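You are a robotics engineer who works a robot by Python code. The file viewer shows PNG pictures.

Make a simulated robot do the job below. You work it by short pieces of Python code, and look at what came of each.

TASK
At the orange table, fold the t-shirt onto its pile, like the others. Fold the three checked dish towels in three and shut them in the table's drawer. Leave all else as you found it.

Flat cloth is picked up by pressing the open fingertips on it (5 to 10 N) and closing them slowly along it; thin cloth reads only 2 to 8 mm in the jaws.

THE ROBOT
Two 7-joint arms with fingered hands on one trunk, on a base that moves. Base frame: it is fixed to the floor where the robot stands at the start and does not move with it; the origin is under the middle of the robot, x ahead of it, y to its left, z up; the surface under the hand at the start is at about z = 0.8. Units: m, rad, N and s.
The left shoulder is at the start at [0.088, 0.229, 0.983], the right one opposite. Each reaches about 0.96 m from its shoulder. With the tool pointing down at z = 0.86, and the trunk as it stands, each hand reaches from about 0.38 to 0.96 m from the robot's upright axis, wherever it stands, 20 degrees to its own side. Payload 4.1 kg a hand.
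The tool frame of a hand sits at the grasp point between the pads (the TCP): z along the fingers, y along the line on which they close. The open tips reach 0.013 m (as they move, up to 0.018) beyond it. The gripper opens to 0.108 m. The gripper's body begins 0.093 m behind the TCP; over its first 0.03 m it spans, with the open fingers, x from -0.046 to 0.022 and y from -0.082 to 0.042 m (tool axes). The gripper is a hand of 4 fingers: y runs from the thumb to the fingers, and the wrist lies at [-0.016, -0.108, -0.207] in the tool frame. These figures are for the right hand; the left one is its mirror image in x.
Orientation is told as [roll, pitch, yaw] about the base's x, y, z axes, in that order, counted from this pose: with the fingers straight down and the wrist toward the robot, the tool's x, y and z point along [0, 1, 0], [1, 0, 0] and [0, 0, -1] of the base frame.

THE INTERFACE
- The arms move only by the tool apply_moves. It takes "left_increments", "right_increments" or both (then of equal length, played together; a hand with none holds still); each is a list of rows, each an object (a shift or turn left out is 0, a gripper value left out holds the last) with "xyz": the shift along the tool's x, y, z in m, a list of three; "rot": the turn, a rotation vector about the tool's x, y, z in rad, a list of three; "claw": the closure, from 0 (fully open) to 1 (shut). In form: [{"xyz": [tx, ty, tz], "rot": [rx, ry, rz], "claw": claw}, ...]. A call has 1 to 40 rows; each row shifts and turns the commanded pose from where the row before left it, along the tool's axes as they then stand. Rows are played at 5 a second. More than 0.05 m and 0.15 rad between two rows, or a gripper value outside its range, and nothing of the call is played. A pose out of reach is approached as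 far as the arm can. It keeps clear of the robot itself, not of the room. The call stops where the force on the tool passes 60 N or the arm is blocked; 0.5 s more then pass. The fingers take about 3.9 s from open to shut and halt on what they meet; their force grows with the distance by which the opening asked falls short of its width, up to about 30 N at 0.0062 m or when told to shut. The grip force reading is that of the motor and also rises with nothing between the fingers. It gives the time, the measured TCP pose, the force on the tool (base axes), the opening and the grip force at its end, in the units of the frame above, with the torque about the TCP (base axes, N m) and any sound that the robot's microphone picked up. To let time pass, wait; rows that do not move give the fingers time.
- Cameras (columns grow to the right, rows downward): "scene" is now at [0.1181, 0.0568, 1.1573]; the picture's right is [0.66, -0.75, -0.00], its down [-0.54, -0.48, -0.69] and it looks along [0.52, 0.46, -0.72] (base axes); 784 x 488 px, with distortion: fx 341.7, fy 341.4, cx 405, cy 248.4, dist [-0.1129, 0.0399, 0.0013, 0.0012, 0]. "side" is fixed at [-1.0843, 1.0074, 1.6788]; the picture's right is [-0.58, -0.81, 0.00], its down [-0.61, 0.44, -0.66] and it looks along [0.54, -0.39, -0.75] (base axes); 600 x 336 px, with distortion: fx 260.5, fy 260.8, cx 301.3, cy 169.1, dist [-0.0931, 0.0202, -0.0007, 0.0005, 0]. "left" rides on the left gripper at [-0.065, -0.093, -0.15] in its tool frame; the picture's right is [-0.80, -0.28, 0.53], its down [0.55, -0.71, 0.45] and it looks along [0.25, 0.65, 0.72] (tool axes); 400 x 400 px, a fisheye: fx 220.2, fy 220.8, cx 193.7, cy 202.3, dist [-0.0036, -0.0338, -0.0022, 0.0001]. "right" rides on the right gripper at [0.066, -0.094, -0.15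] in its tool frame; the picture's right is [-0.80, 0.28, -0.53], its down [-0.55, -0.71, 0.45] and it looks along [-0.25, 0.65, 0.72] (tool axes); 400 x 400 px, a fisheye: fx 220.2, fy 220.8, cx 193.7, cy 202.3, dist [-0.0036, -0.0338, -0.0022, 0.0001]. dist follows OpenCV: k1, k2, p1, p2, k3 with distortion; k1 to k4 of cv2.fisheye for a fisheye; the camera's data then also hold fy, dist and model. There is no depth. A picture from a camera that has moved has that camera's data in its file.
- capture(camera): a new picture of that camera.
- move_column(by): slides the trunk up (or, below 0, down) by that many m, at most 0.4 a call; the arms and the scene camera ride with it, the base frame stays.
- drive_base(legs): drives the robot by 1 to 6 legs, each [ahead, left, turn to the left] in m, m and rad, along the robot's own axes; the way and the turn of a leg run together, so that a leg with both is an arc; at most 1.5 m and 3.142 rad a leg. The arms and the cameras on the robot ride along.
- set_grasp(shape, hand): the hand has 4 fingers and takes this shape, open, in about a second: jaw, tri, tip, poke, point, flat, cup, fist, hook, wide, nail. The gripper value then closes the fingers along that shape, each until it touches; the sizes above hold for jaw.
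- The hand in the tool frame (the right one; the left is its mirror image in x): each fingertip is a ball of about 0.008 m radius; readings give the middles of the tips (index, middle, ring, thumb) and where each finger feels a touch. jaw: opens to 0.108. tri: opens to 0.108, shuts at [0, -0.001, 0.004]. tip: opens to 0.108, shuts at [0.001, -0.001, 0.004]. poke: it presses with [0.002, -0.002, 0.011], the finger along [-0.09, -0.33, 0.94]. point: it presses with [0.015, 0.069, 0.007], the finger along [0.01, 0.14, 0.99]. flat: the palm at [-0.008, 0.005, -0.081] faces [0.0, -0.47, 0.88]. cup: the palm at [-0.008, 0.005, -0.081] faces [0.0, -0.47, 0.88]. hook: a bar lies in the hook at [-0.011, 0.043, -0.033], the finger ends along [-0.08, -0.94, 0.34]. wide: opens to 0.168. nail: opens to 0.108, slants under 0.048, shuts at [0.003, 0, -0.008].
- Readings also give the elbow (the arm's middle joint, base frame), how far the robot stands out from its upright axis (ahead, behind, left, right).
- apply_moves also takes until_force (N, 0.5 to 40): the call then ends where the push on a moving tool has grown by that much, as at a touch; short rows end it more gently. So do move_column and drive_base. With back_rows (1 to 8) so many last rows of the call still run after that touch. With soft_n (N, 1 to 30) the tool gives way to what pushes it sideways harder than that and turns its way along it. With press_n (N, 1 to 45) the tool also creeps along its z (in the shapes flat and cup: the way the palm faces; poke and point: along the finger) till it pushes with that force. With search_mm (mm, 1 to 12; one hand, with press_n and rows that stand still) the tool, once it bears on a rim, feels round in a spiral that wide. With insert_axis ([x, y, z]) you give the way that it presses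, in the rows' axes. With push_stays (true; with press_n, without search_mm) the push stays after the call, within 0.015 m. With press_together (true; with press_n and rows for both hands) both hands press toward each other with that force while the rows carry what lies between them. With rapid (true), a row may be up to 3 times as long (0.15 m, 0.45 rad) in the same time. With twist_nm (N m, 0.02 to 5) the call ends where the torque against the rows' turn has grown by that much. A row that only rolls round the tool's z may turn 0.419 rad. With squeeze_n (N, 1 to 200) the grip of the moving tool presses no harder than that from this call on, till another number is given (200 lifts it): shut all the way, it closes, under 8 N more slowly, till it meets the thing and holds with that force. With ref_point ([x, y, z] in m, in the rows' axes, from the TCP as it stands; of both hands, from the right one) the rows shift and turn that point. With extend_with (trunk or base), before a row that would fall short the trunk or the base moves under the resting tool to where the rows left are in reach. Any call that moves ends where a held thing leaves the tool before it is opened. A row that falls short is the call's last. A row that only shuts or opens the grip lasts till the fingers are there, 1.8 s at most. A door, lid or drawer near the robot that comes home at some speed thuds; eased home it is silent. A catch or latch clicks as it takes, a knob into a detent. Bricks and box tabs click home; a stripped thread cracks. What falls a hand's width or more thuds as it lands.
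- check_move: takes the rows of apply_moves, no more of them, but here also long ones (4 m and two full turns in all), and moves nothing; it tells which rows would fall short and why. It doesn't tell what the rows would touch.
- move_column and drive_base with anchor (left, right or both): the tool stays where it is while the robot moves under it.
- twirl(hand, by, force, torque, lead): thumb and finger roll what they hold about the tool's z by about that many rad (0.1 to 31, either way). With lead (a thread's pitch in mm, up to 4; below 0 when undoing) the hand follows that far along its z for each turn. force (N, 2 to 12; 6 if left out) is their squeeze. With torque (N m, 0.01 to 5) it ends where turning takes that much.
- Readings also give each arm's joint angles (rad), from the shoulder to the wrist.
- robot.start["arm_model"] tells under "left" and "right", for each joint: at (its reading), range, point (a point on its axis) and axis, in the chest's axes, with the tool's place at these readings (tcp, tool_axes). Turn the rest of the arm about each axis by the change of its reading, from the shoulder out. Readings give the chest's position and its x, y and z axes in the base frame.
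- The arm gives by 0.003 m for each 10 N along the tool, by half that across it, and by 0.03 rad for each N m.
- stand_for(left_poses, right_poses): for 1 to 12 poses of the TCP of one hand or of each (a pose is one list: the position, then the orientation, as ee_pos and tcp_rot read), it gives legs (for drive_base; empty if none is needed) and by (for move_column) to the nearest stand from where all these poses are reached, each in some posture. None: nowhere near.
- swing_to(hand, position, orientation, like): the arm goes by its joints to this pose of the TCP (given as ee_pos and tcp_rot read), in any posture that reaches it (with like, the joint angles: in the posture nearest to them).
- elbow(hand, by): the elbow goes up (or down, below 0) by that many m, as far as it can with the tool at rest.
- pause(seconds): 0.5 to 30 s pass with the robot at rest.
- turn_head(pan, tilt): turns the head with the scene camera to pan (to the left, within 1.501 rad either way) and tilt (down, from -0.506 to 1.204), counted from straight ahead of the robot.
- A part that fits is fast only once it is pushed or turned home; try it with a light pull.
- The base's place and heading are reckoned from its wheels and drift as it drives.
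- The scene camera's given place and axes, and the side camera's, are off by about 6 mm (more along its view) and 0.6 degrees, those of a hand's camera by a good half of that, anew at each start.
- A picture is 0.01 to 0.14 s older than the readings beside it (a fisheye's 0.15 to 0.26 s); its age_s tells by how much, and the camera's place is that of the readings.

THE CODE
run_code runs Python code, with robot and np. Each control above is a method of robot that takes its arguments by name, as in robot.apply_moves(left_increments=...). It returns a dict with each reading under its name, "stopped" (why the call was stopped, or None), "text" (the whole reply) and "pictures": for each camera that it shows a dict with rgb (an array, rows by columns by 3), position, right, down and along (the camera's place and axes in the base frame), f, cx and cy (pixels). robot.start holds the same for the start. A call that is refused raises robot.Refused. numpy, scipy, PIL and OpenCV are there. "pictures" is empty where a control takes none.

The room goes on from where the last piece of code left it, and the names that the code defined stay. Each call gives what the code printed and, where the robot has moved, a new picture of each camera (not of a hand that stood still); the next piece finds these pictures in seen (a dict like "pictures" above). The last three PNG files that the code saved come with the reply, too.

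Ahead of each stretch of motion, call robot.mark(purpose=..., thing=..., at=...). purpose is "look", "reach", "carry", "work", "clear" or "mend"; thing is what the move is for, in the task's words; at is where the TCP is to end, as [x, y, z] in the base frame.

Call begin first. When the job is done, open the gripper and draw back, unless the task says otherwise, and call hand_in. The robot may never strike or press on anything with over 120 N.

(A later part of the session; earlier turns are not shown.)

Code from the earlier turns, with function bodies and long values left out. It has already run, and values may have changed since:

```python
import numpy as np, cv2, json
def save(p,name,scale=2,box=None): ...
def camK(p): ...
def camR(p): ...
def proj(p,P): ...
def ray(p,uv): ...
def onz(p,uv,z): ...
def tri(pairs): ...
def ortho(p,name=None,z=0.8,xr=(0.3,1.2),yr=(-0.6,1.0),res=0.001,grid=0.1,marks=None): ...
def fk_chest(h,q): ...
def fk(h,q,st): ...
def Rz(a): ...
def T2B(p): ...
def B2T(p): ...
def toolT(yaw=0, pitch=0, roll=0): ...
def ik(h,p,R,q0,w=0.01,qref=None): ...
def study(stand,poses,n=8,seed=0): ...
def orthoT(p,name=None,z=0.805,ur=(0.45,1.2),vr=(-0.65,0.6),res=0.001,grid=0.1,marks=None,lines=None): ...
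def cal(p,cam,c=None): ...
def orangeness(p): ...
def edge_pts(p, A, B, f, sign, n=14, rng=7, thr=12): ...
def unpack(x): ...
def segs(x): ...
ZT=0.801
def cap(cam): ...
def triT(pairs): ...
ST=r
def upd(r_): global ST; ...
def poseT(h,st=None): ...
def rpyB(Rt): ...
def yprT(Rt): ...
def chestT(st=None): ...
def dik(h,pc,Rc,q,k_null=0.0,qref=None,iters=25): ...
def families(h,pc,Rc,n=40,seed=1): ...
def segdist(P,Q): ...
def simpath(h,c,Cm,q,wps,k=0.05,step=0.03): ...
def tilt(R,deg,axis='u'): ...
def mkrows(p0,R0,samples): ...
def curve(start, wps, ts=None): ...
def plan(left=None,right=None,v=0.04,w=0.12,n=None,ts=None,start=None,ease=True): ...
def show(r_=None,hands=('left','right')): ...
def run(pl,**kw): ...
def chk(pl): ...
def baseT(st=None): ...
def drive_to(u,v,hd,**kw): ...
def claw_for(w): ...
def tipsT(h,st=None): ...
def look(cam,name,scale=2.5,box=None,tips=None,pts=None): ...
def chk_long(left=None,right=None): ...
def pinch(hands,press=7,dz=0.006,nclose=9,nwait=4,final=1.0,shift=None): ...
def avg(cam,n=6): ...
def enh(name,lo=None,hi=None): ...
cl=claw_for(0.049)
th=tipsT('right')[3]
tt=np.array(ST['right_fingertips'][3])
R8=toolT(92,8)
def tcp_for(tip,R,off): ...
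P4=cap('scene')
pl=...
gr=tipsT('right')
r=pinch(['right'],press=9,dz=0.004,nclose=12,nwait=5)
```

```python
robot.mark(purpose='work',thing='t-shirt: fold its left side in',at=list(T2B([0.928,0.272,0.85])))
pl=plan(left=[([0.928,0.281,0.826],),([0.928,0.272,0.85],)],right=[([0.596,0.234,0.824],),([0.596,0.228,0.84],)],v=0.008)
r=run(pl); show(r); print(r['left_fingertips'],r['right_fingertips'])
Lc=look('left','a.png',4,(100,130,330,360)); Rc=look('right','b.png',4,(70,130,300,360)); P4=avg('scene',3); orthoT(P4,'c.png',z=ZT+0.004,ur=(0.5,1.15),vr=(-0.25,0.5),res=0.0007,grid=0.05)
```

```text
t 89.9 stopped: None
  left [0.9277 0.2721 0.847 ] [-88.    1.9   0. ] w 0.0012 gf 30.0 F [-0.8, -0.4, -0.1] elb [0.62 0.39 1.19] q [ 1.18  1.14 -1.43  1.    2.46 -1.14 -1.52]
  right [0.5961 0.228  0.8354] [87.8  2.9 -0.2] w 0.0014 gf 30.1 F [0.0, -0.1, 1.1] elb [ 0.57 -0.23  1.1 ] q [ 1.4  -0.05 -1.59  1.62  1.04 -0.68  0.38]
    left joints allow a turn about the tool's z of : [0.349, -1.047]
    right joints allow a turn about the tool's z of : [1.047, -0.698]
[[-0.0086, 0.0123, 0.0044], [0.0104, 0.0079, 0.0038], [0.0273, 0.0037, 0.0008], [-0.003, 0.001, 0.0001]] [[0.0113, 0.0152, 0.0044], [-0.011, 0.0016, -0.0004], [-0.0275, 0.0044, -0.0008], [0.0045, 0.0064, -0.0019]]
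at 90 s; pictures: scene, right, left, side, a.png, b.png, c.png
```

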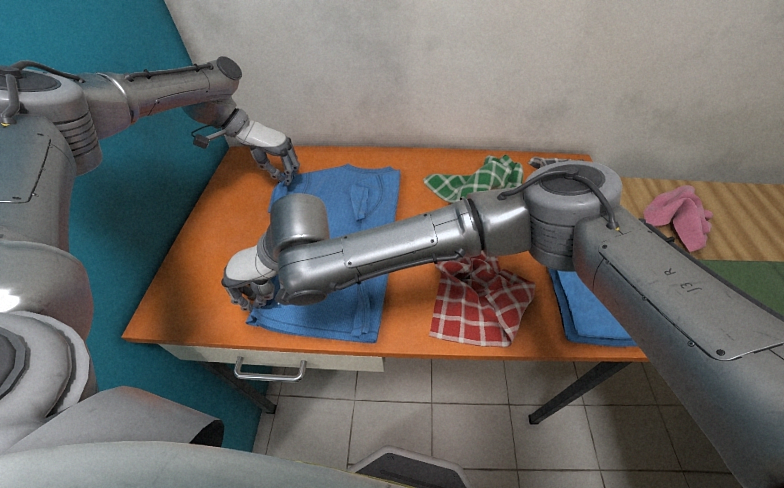

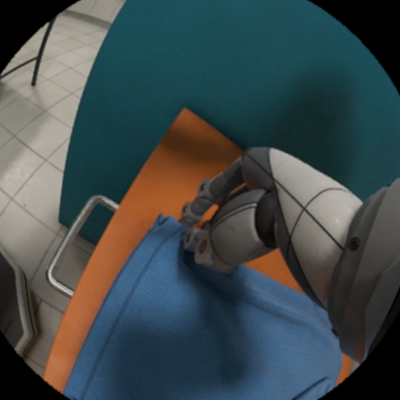

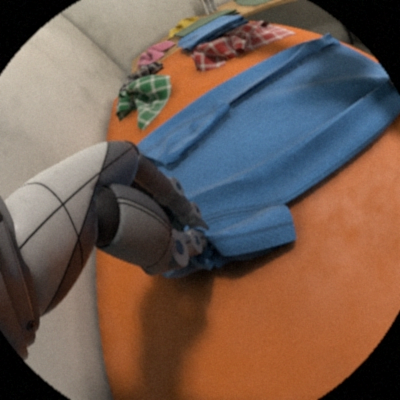

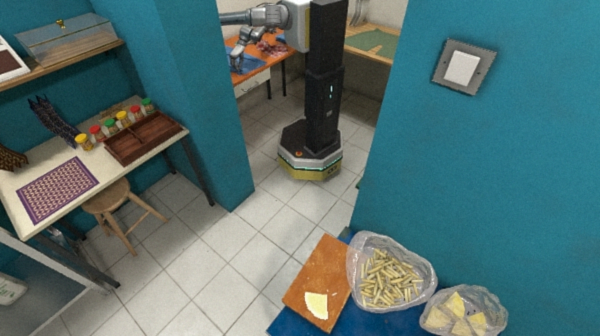

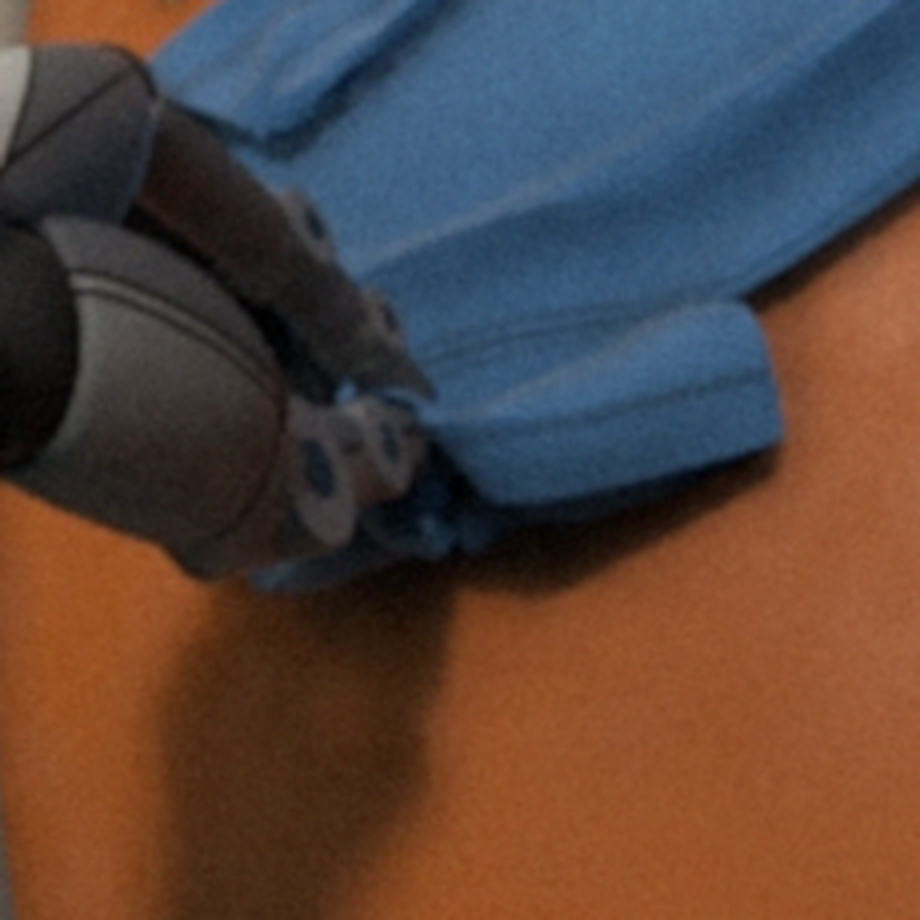

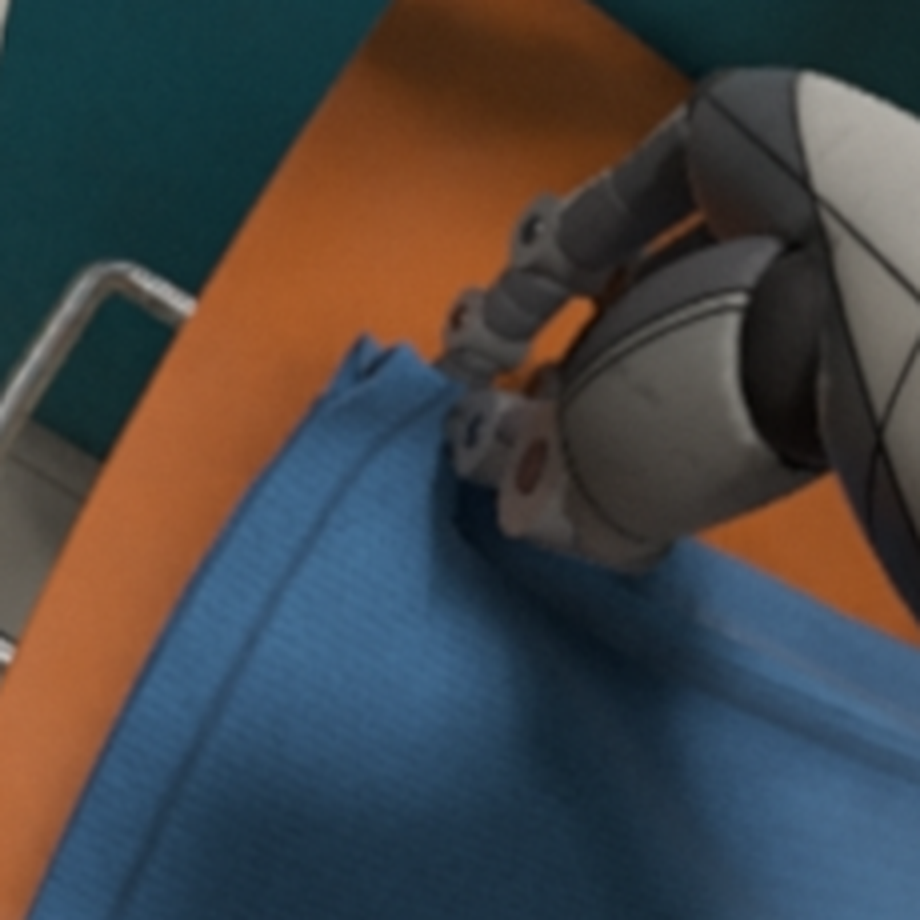

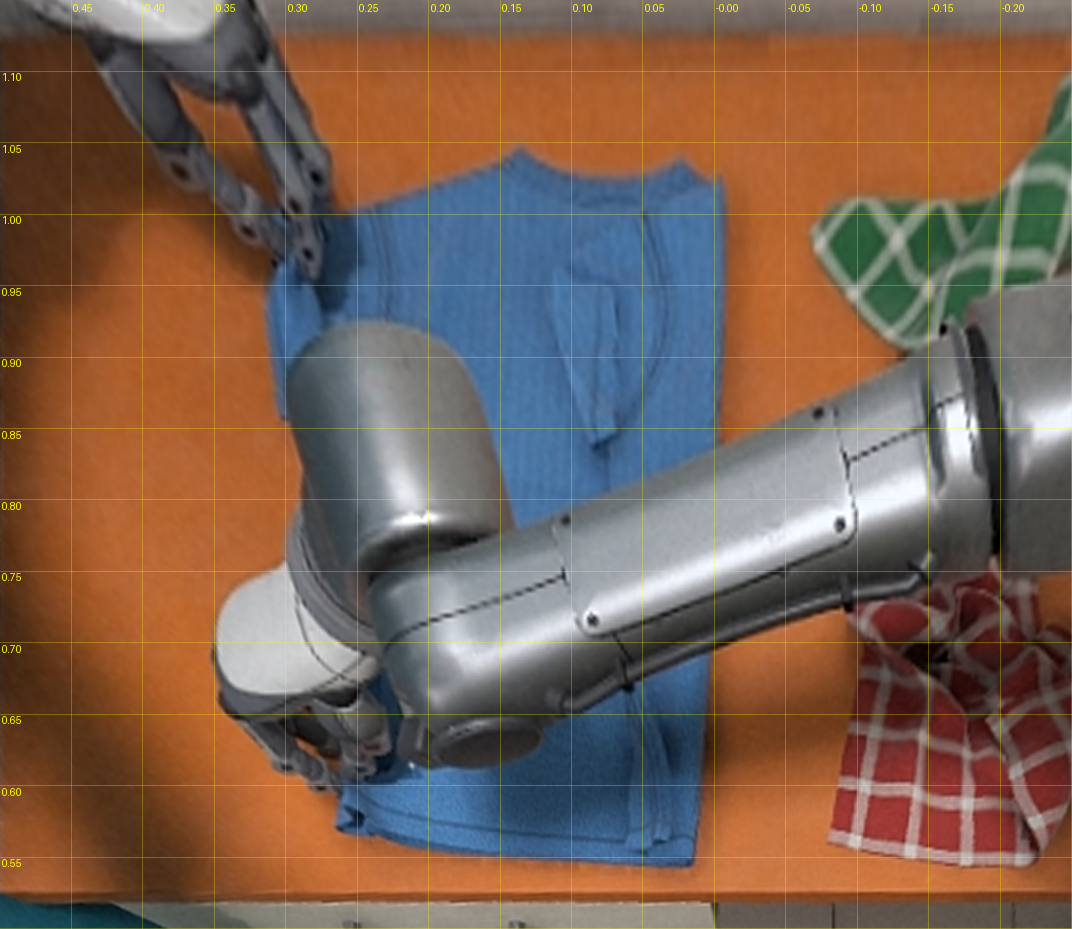

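```python
robot.mark(purpose='work',thing='t-shirt: fold its left side in',at=list(T2B([0.922,0.085,0.842])))
Ll,Rr=toolT(-90),toolT(88)
pl=plan(left=[([0.927,0.235,0.882],tilt(Ll,4)),([0.925,0.185,0.897],tilt(Ll,13)),([0.923,0.125,0.878],tilt(Ll,23)),([0.922,0.085,0.842],tilt(Ll,30))],
        right=[([0.595,0.219,0.842],tilt(Rr,6)),([0.593,0.204,0.845],tilt(Rr,14)),([0.590,0.188,0.841],tilt(Rr,22)),([0.587,0.174,0.834],tilt(Rr,28))],v=0.018,ts=[0,.25,.5,.75,1])
chk(pl); r=run(pl); show(r)
Lc=look('left','a.png',2.5); Rc=look('right','b.png',2.5); P4=avg('scene',3); orthoT(P4,'c.png',z=ZT+0.004,ur=(0.5,1.15),vr=(-0.25,0.5),res=0.0007,grid=0.05)
```

```text
20 rows: every row is in reach
t 94.5 stopped: None
  left [0.922  0.0845 0.8431] [-90.  -29.5  -0.1] w 0.0012 gf 29.5 F [0.8, 1.3, 0.3] elb [0.68 0.25 1.24] q [ 1.53  0.81 -1.85  1.32  1.94 -0.96 -0.7 ]
  right [0.5866 0.1736 0.8339] [87.4 27.7  1.4] w 0.0 gf 29.9 F [-2.1, 1.9, -0.3] elb [ 0.53 -0.35  1.01] q [ 1.06  0.21 -1.57  1.82  0.7  -0.33  0.35]
    left joints allow a turn about the tool's z of : [0.698, -3.316]
    right joints allow a turn about the tool's z of : [1.047, -0.873]
at 95 s; pictures: scene, right, left, side, a.png, b.png, c.png
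```

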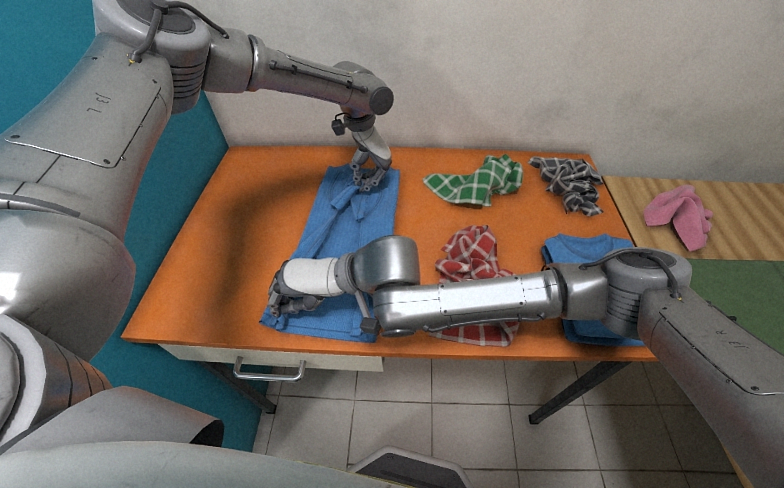

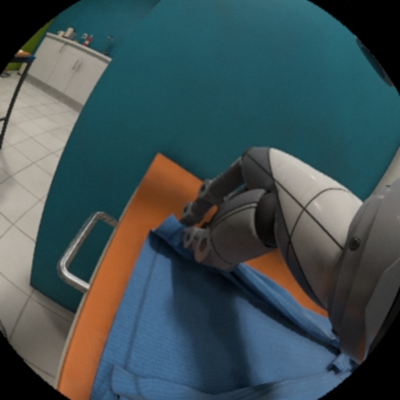

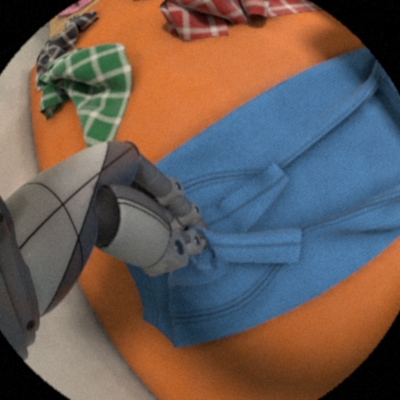

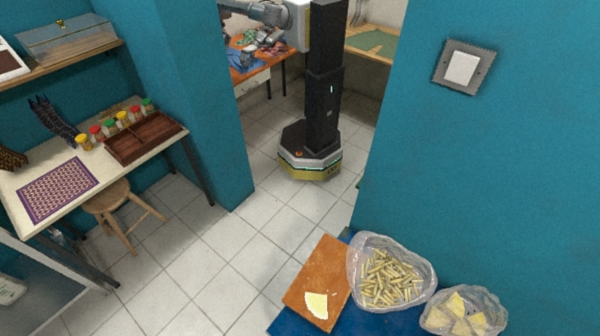

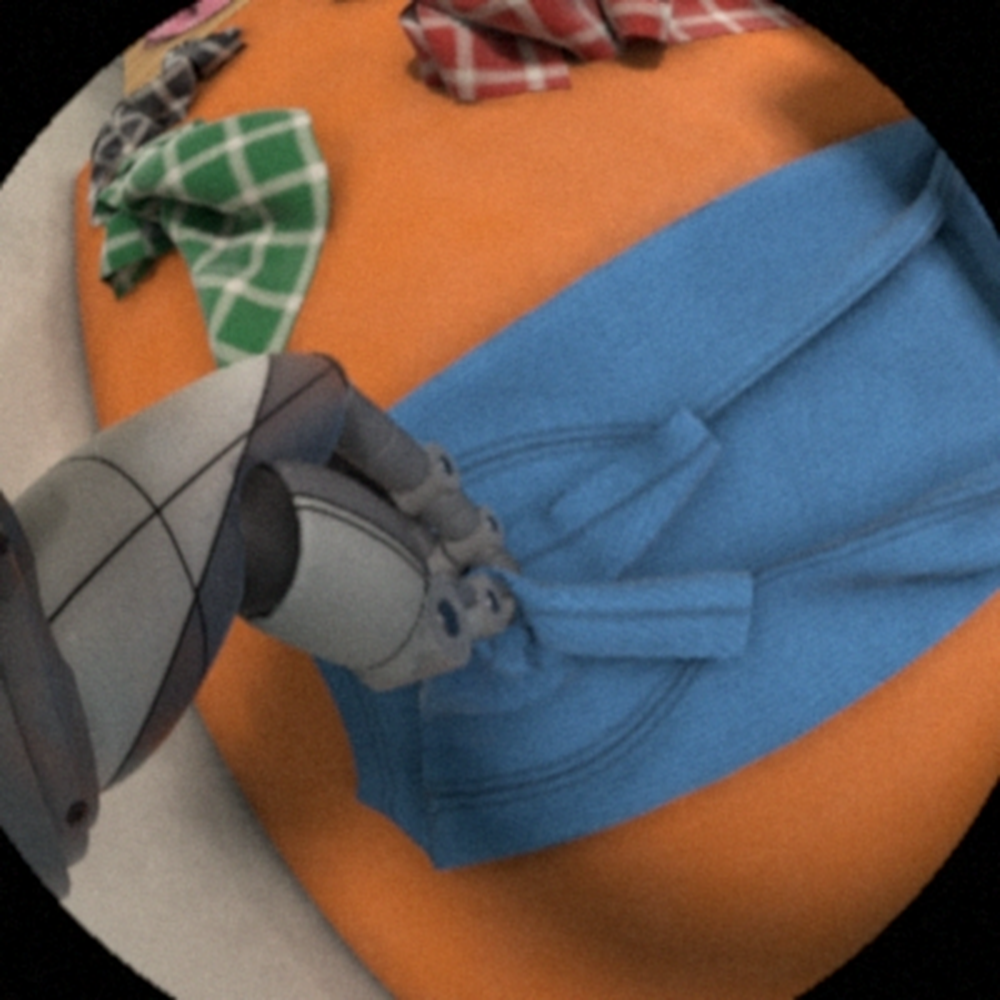

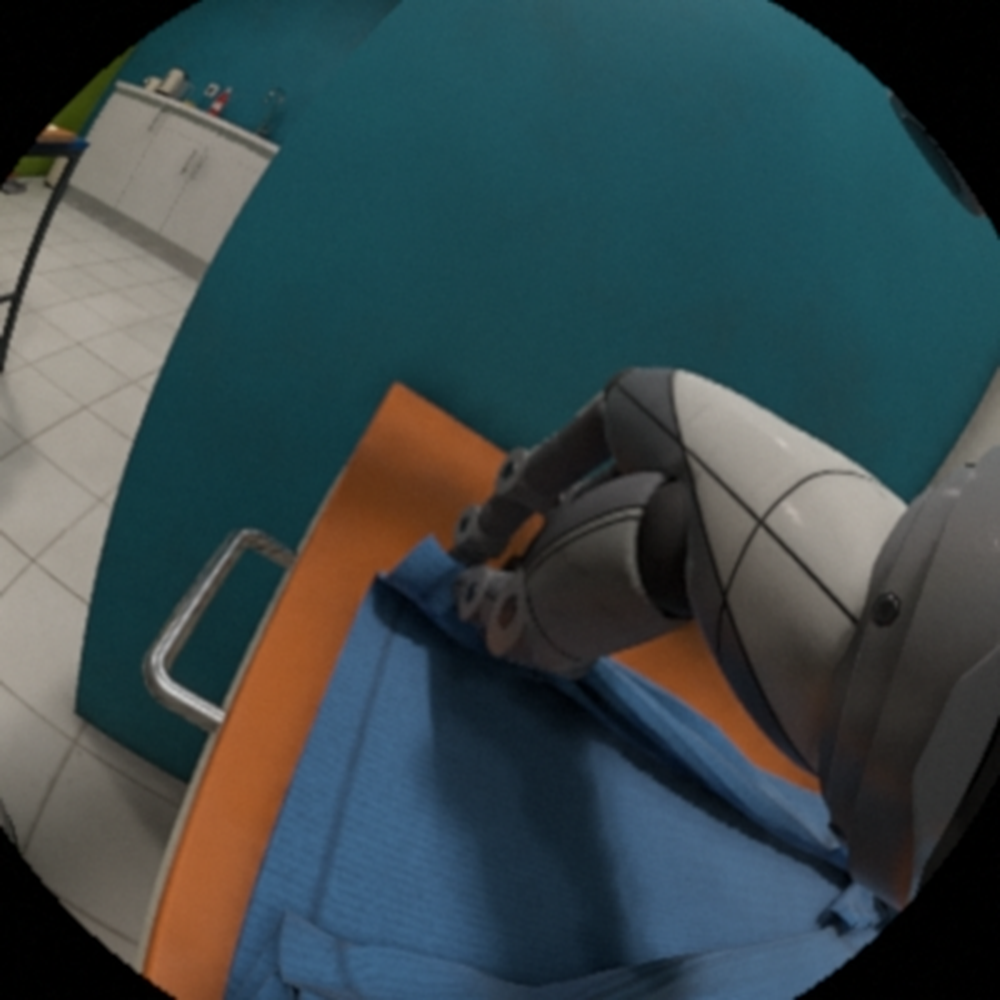

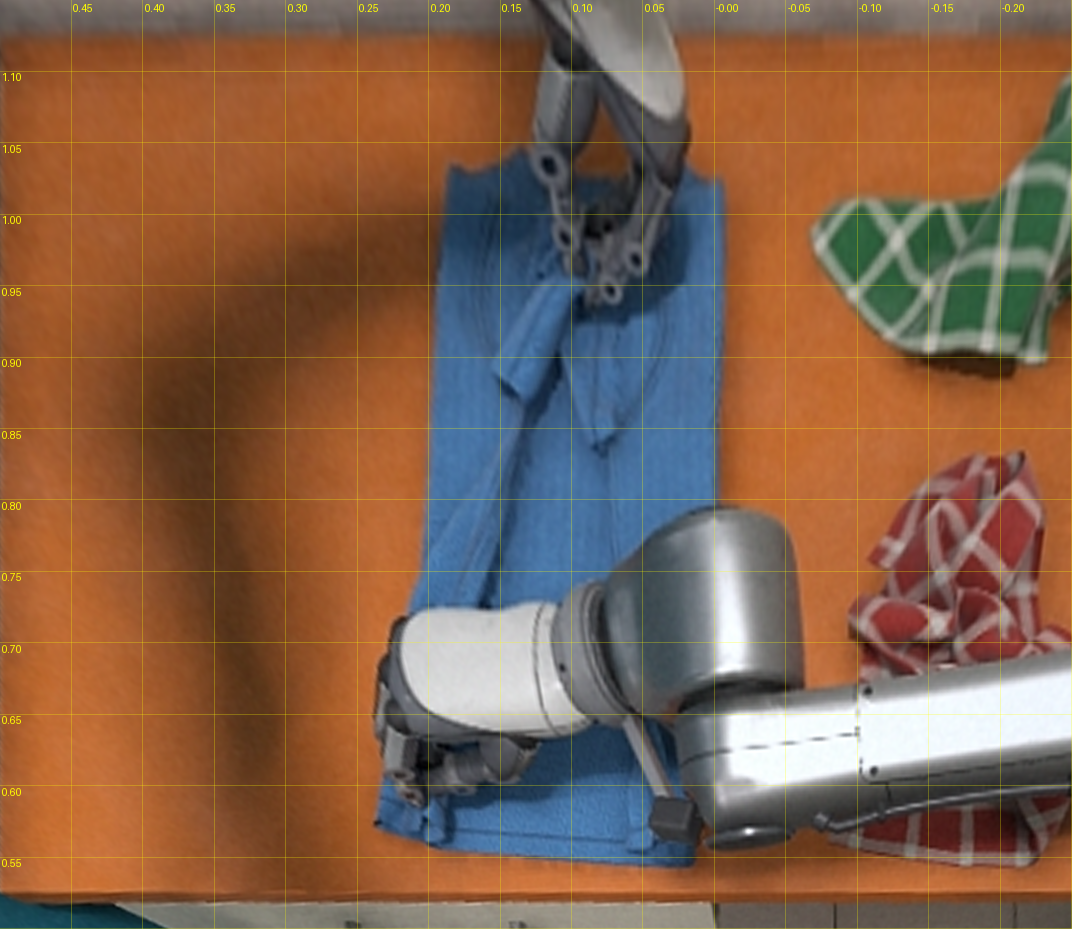

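```python
P4=avg('scene',8); save(P4,'a.png',10,(245,255,345,345)); enh('a.png')
Rc=avg('right',8); save(Rc,'b.png',7,(130,190,290,330)); enh('b.png')
print(ST['right_fingertips'],tipsT('right'))
```

```text
[[0.0122, 0.0145, 0.0065], [-0.0098, -0.0015, -0.001], [-0.0279, 0.0028, -0.0005], [0.0045, 0.0064, -0.0019]] [[0.575  0.1898 0.8351]
 [0.5963 0.1714 0.8339]
 [0.6146 0.1748 0.8351]
 [0.5824 0.1785 0.8387]]
at 95 s; pictures: a.png, b.png
```

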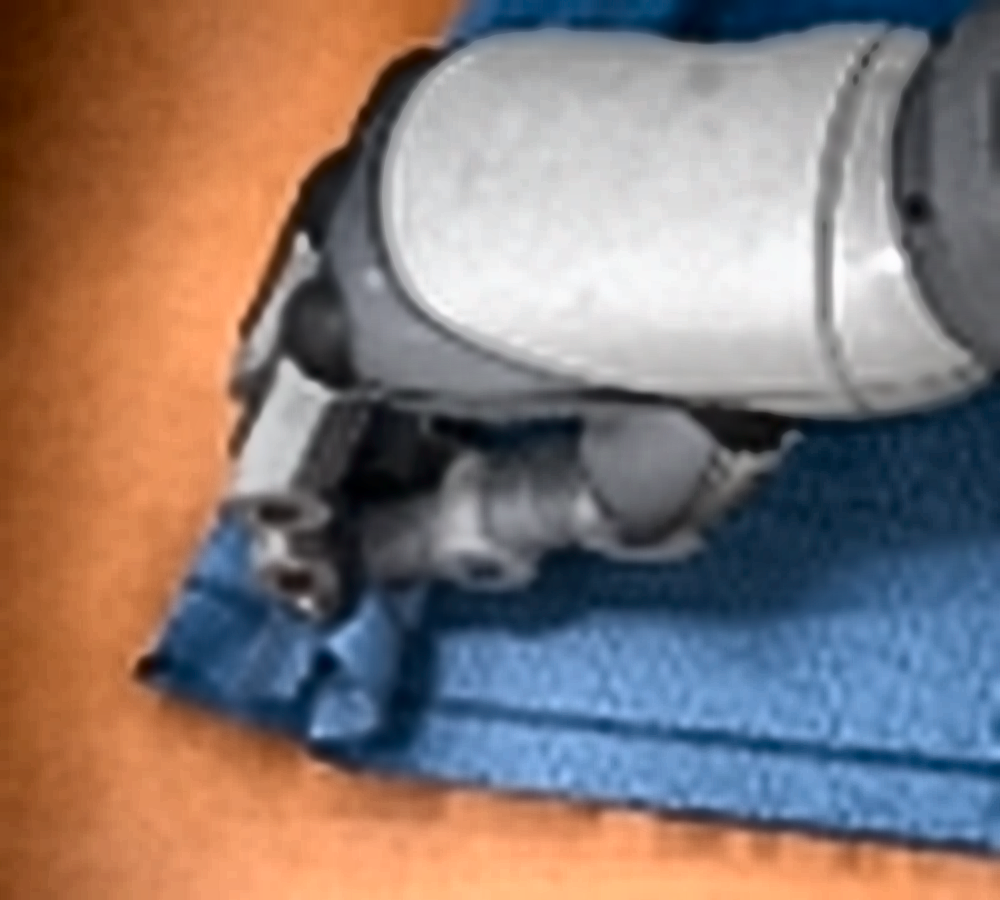

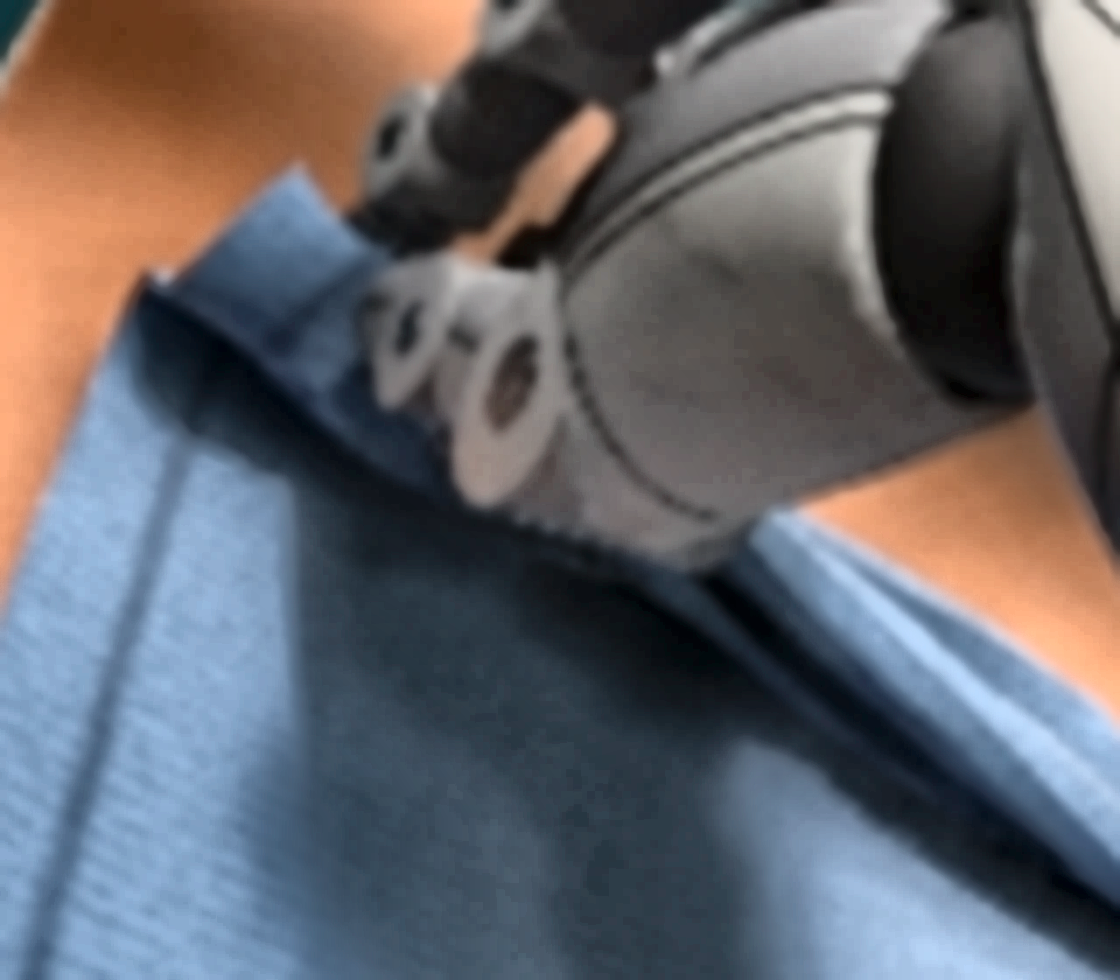

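```python
pl=plan(right=[([0.583,0.132,0.832],tilt(Rr,24))],v=0.009)
r=run(pl); show(r,['right'])
P4=avg('scene',6); save(P4,'a.png',10,(255,255,355,345)); enh('a.png')
Rc=avg('right',6); save(Rc,'b.png',7,(130,190,290,330)); enh('b.png')
orthoT(P4,'c.png',z=ZT+0.004,ur=(0.5,1.15),vr=(-0.25,0.5),res=0.0007,grid=0.05)
```

```text
t 96.3 stopped: None
  right [0.5834 0.132  0.8315] [88.  24.5  0.7] w 0.0 gf 30.9 F [0.7, -0.1, 1.2] elb [ 0.53 -0.39  1.03] q [ 1.09  0.31 -1.6   1.91  0.71 -0.36  0.35]
    right joints allow a turn about the tool's z of : [1.222, -1.047]
at 96 s; pictures: scene, right, side, a.png, b.png, c.png
```

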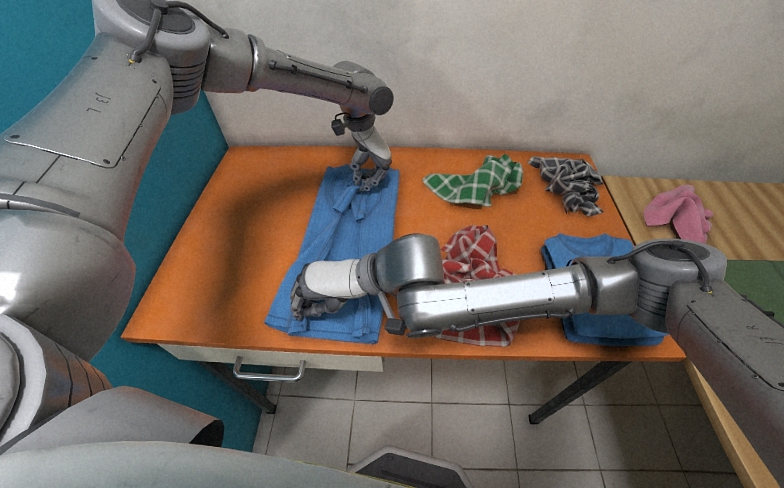

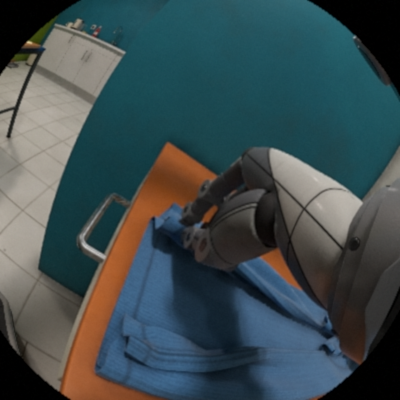

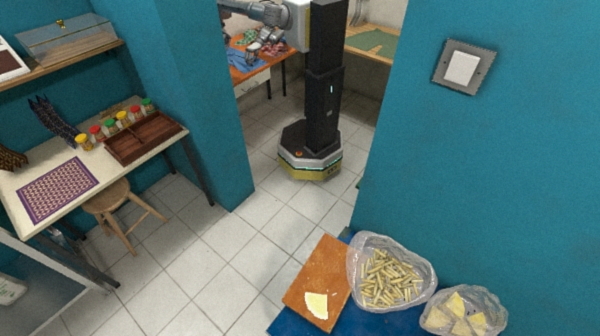

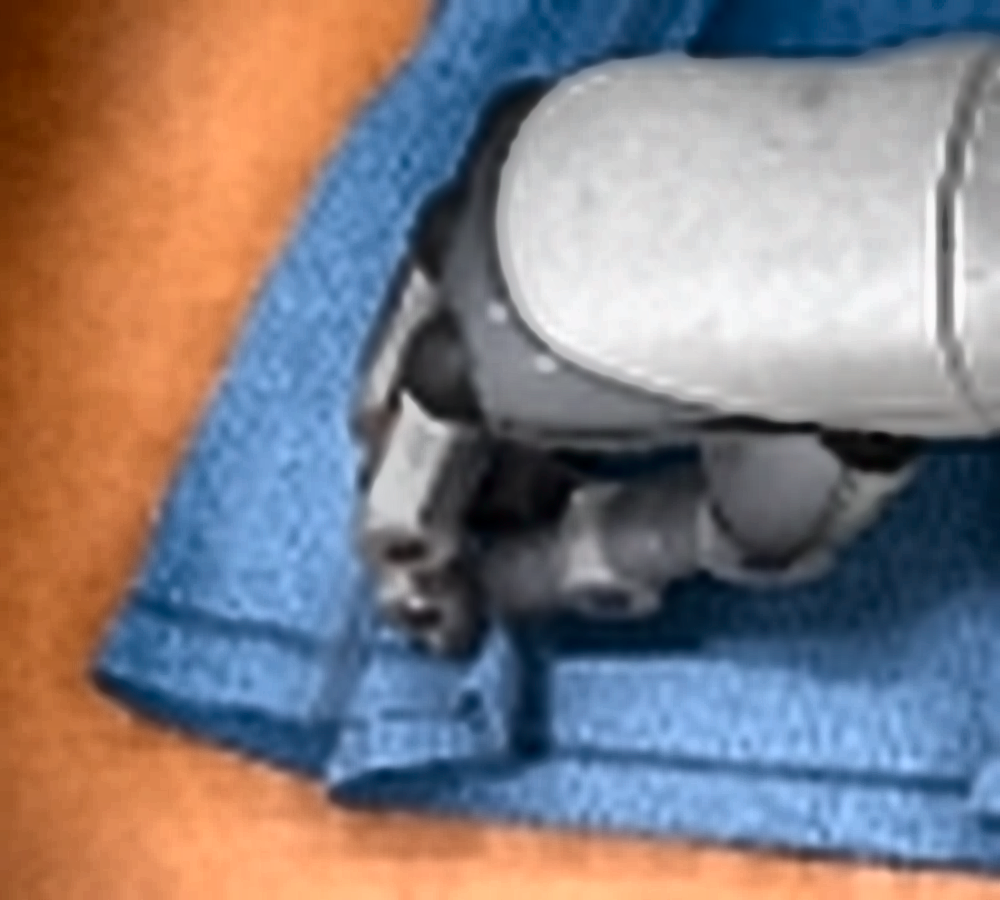

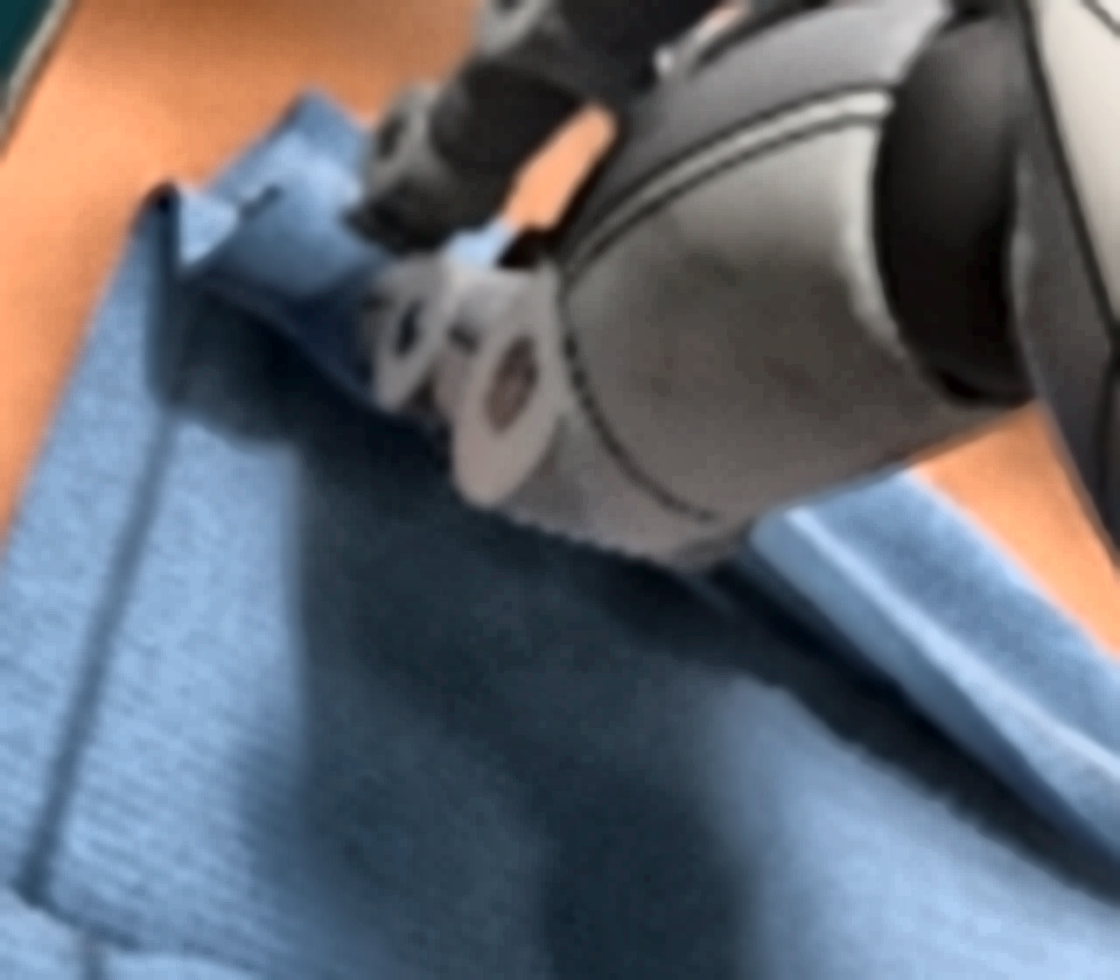

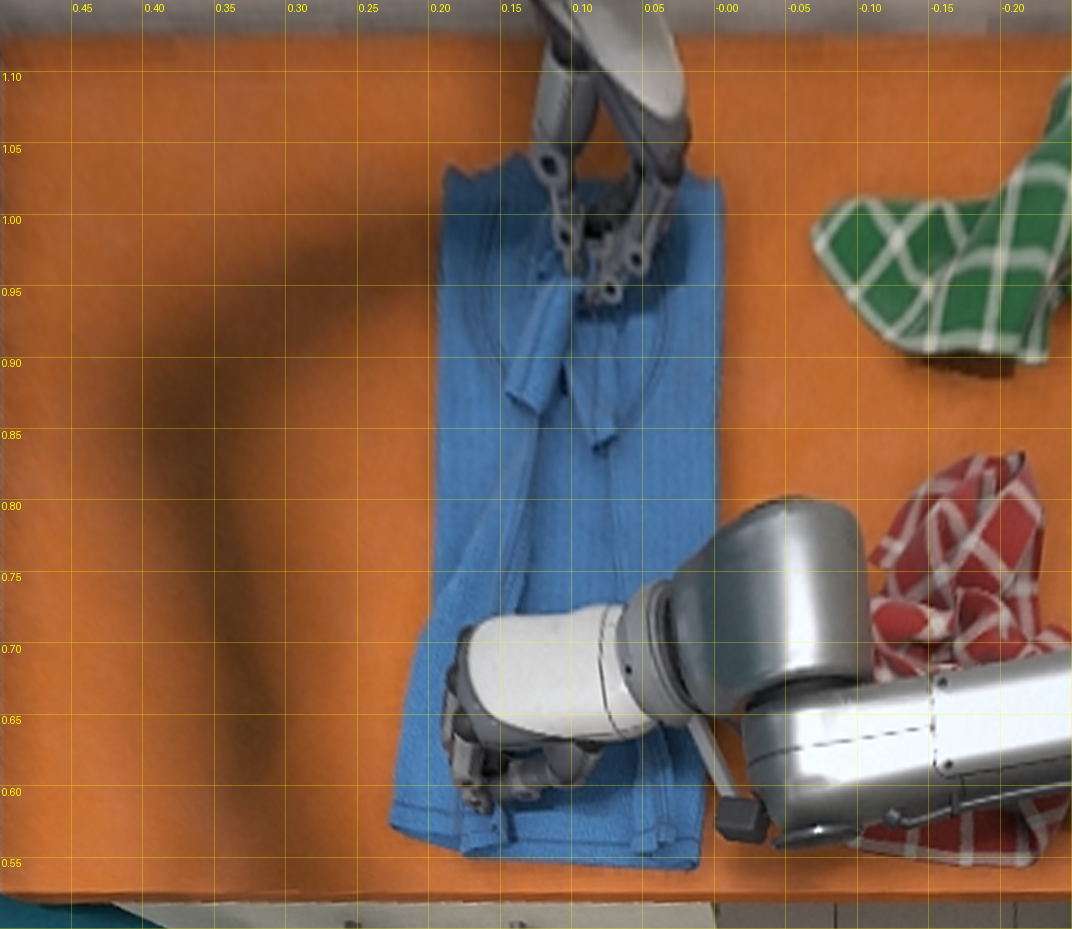

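```python
r=run(plan(right=[([0.582,0.110,0.830],tilt(Rr,22))],v=0.009))
robot.mark(purpose='clear',thing='t-shirt',at=list(T2B([0.93,0.12,0.93])))
cl=claw_for(0.024)
pL,RLc=poseT('left'); pR,RRc=poseT('right')
r=run(plan(left=[(pL+[0,-0.003,0.0],None,cl),(pL+[0,-0.012,0.003],None,cl)],right=[(pR+[0,-0.002,0.003],None,cl),(pR+[0,-0.008,0.007],None,cl)],n=6,ts=[0,0.7,1]))
cl=claw_for(0.05)
pl=plan(left=[(pL+[0,-0.03,0.03],None,claw_for(0.03)),([0.92,0.10,0.93],tilt(Ll,8),cl)],right=[(pR+[0,-0.03,0.03],None,claw_for(0.03)),([0.60,0.03,0.885],toolT(88,12),cl)],ts=[0,.45,1],v=0.03)
r=run(pl); show(r)
Lc=avg('left',4); save(Lc,'a.png',2.5); Rc=avg('right',4); save(Rc,'b.png',2.5); enh('b.png'); P4=avg('scene',5); orthoT(P4,'c.png',z=ZT+0.006,ur=(0.5,1.15),vr=(-0.25,0.5),res=0.0007,grid=0.05)
```

```text
t 102.2 stopped: None
  left [0.9194 0.1009 0.9298] [-90.1  -8.    0.1] w 0.0464 gf 0.1 F [0.2, -0.3, 0.0] elb [0.65 0.34 1.26] q [ 1.5   1.07 -1.62  1.41  2.21 -0.95 -0.96]
  right [0.6    0.0302 0.8853] [87.7 12.   0.4] w 0.046 gf 0.0 F [-1.9, 0.3, -1.1] elb [ 0.56 -0.45  1.16] q [ 1.39  0.55 -1.68  2.13  0.93 -0.42  0.4 ]
    left joints allow a turn about the tool's z of : [1.222, -0.524]
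    right joints allow a turn about the tool's z of : [1.745, -0.175]
at 102 s; pictures: scene, right, left, side, a.png, b.png, c.png
```

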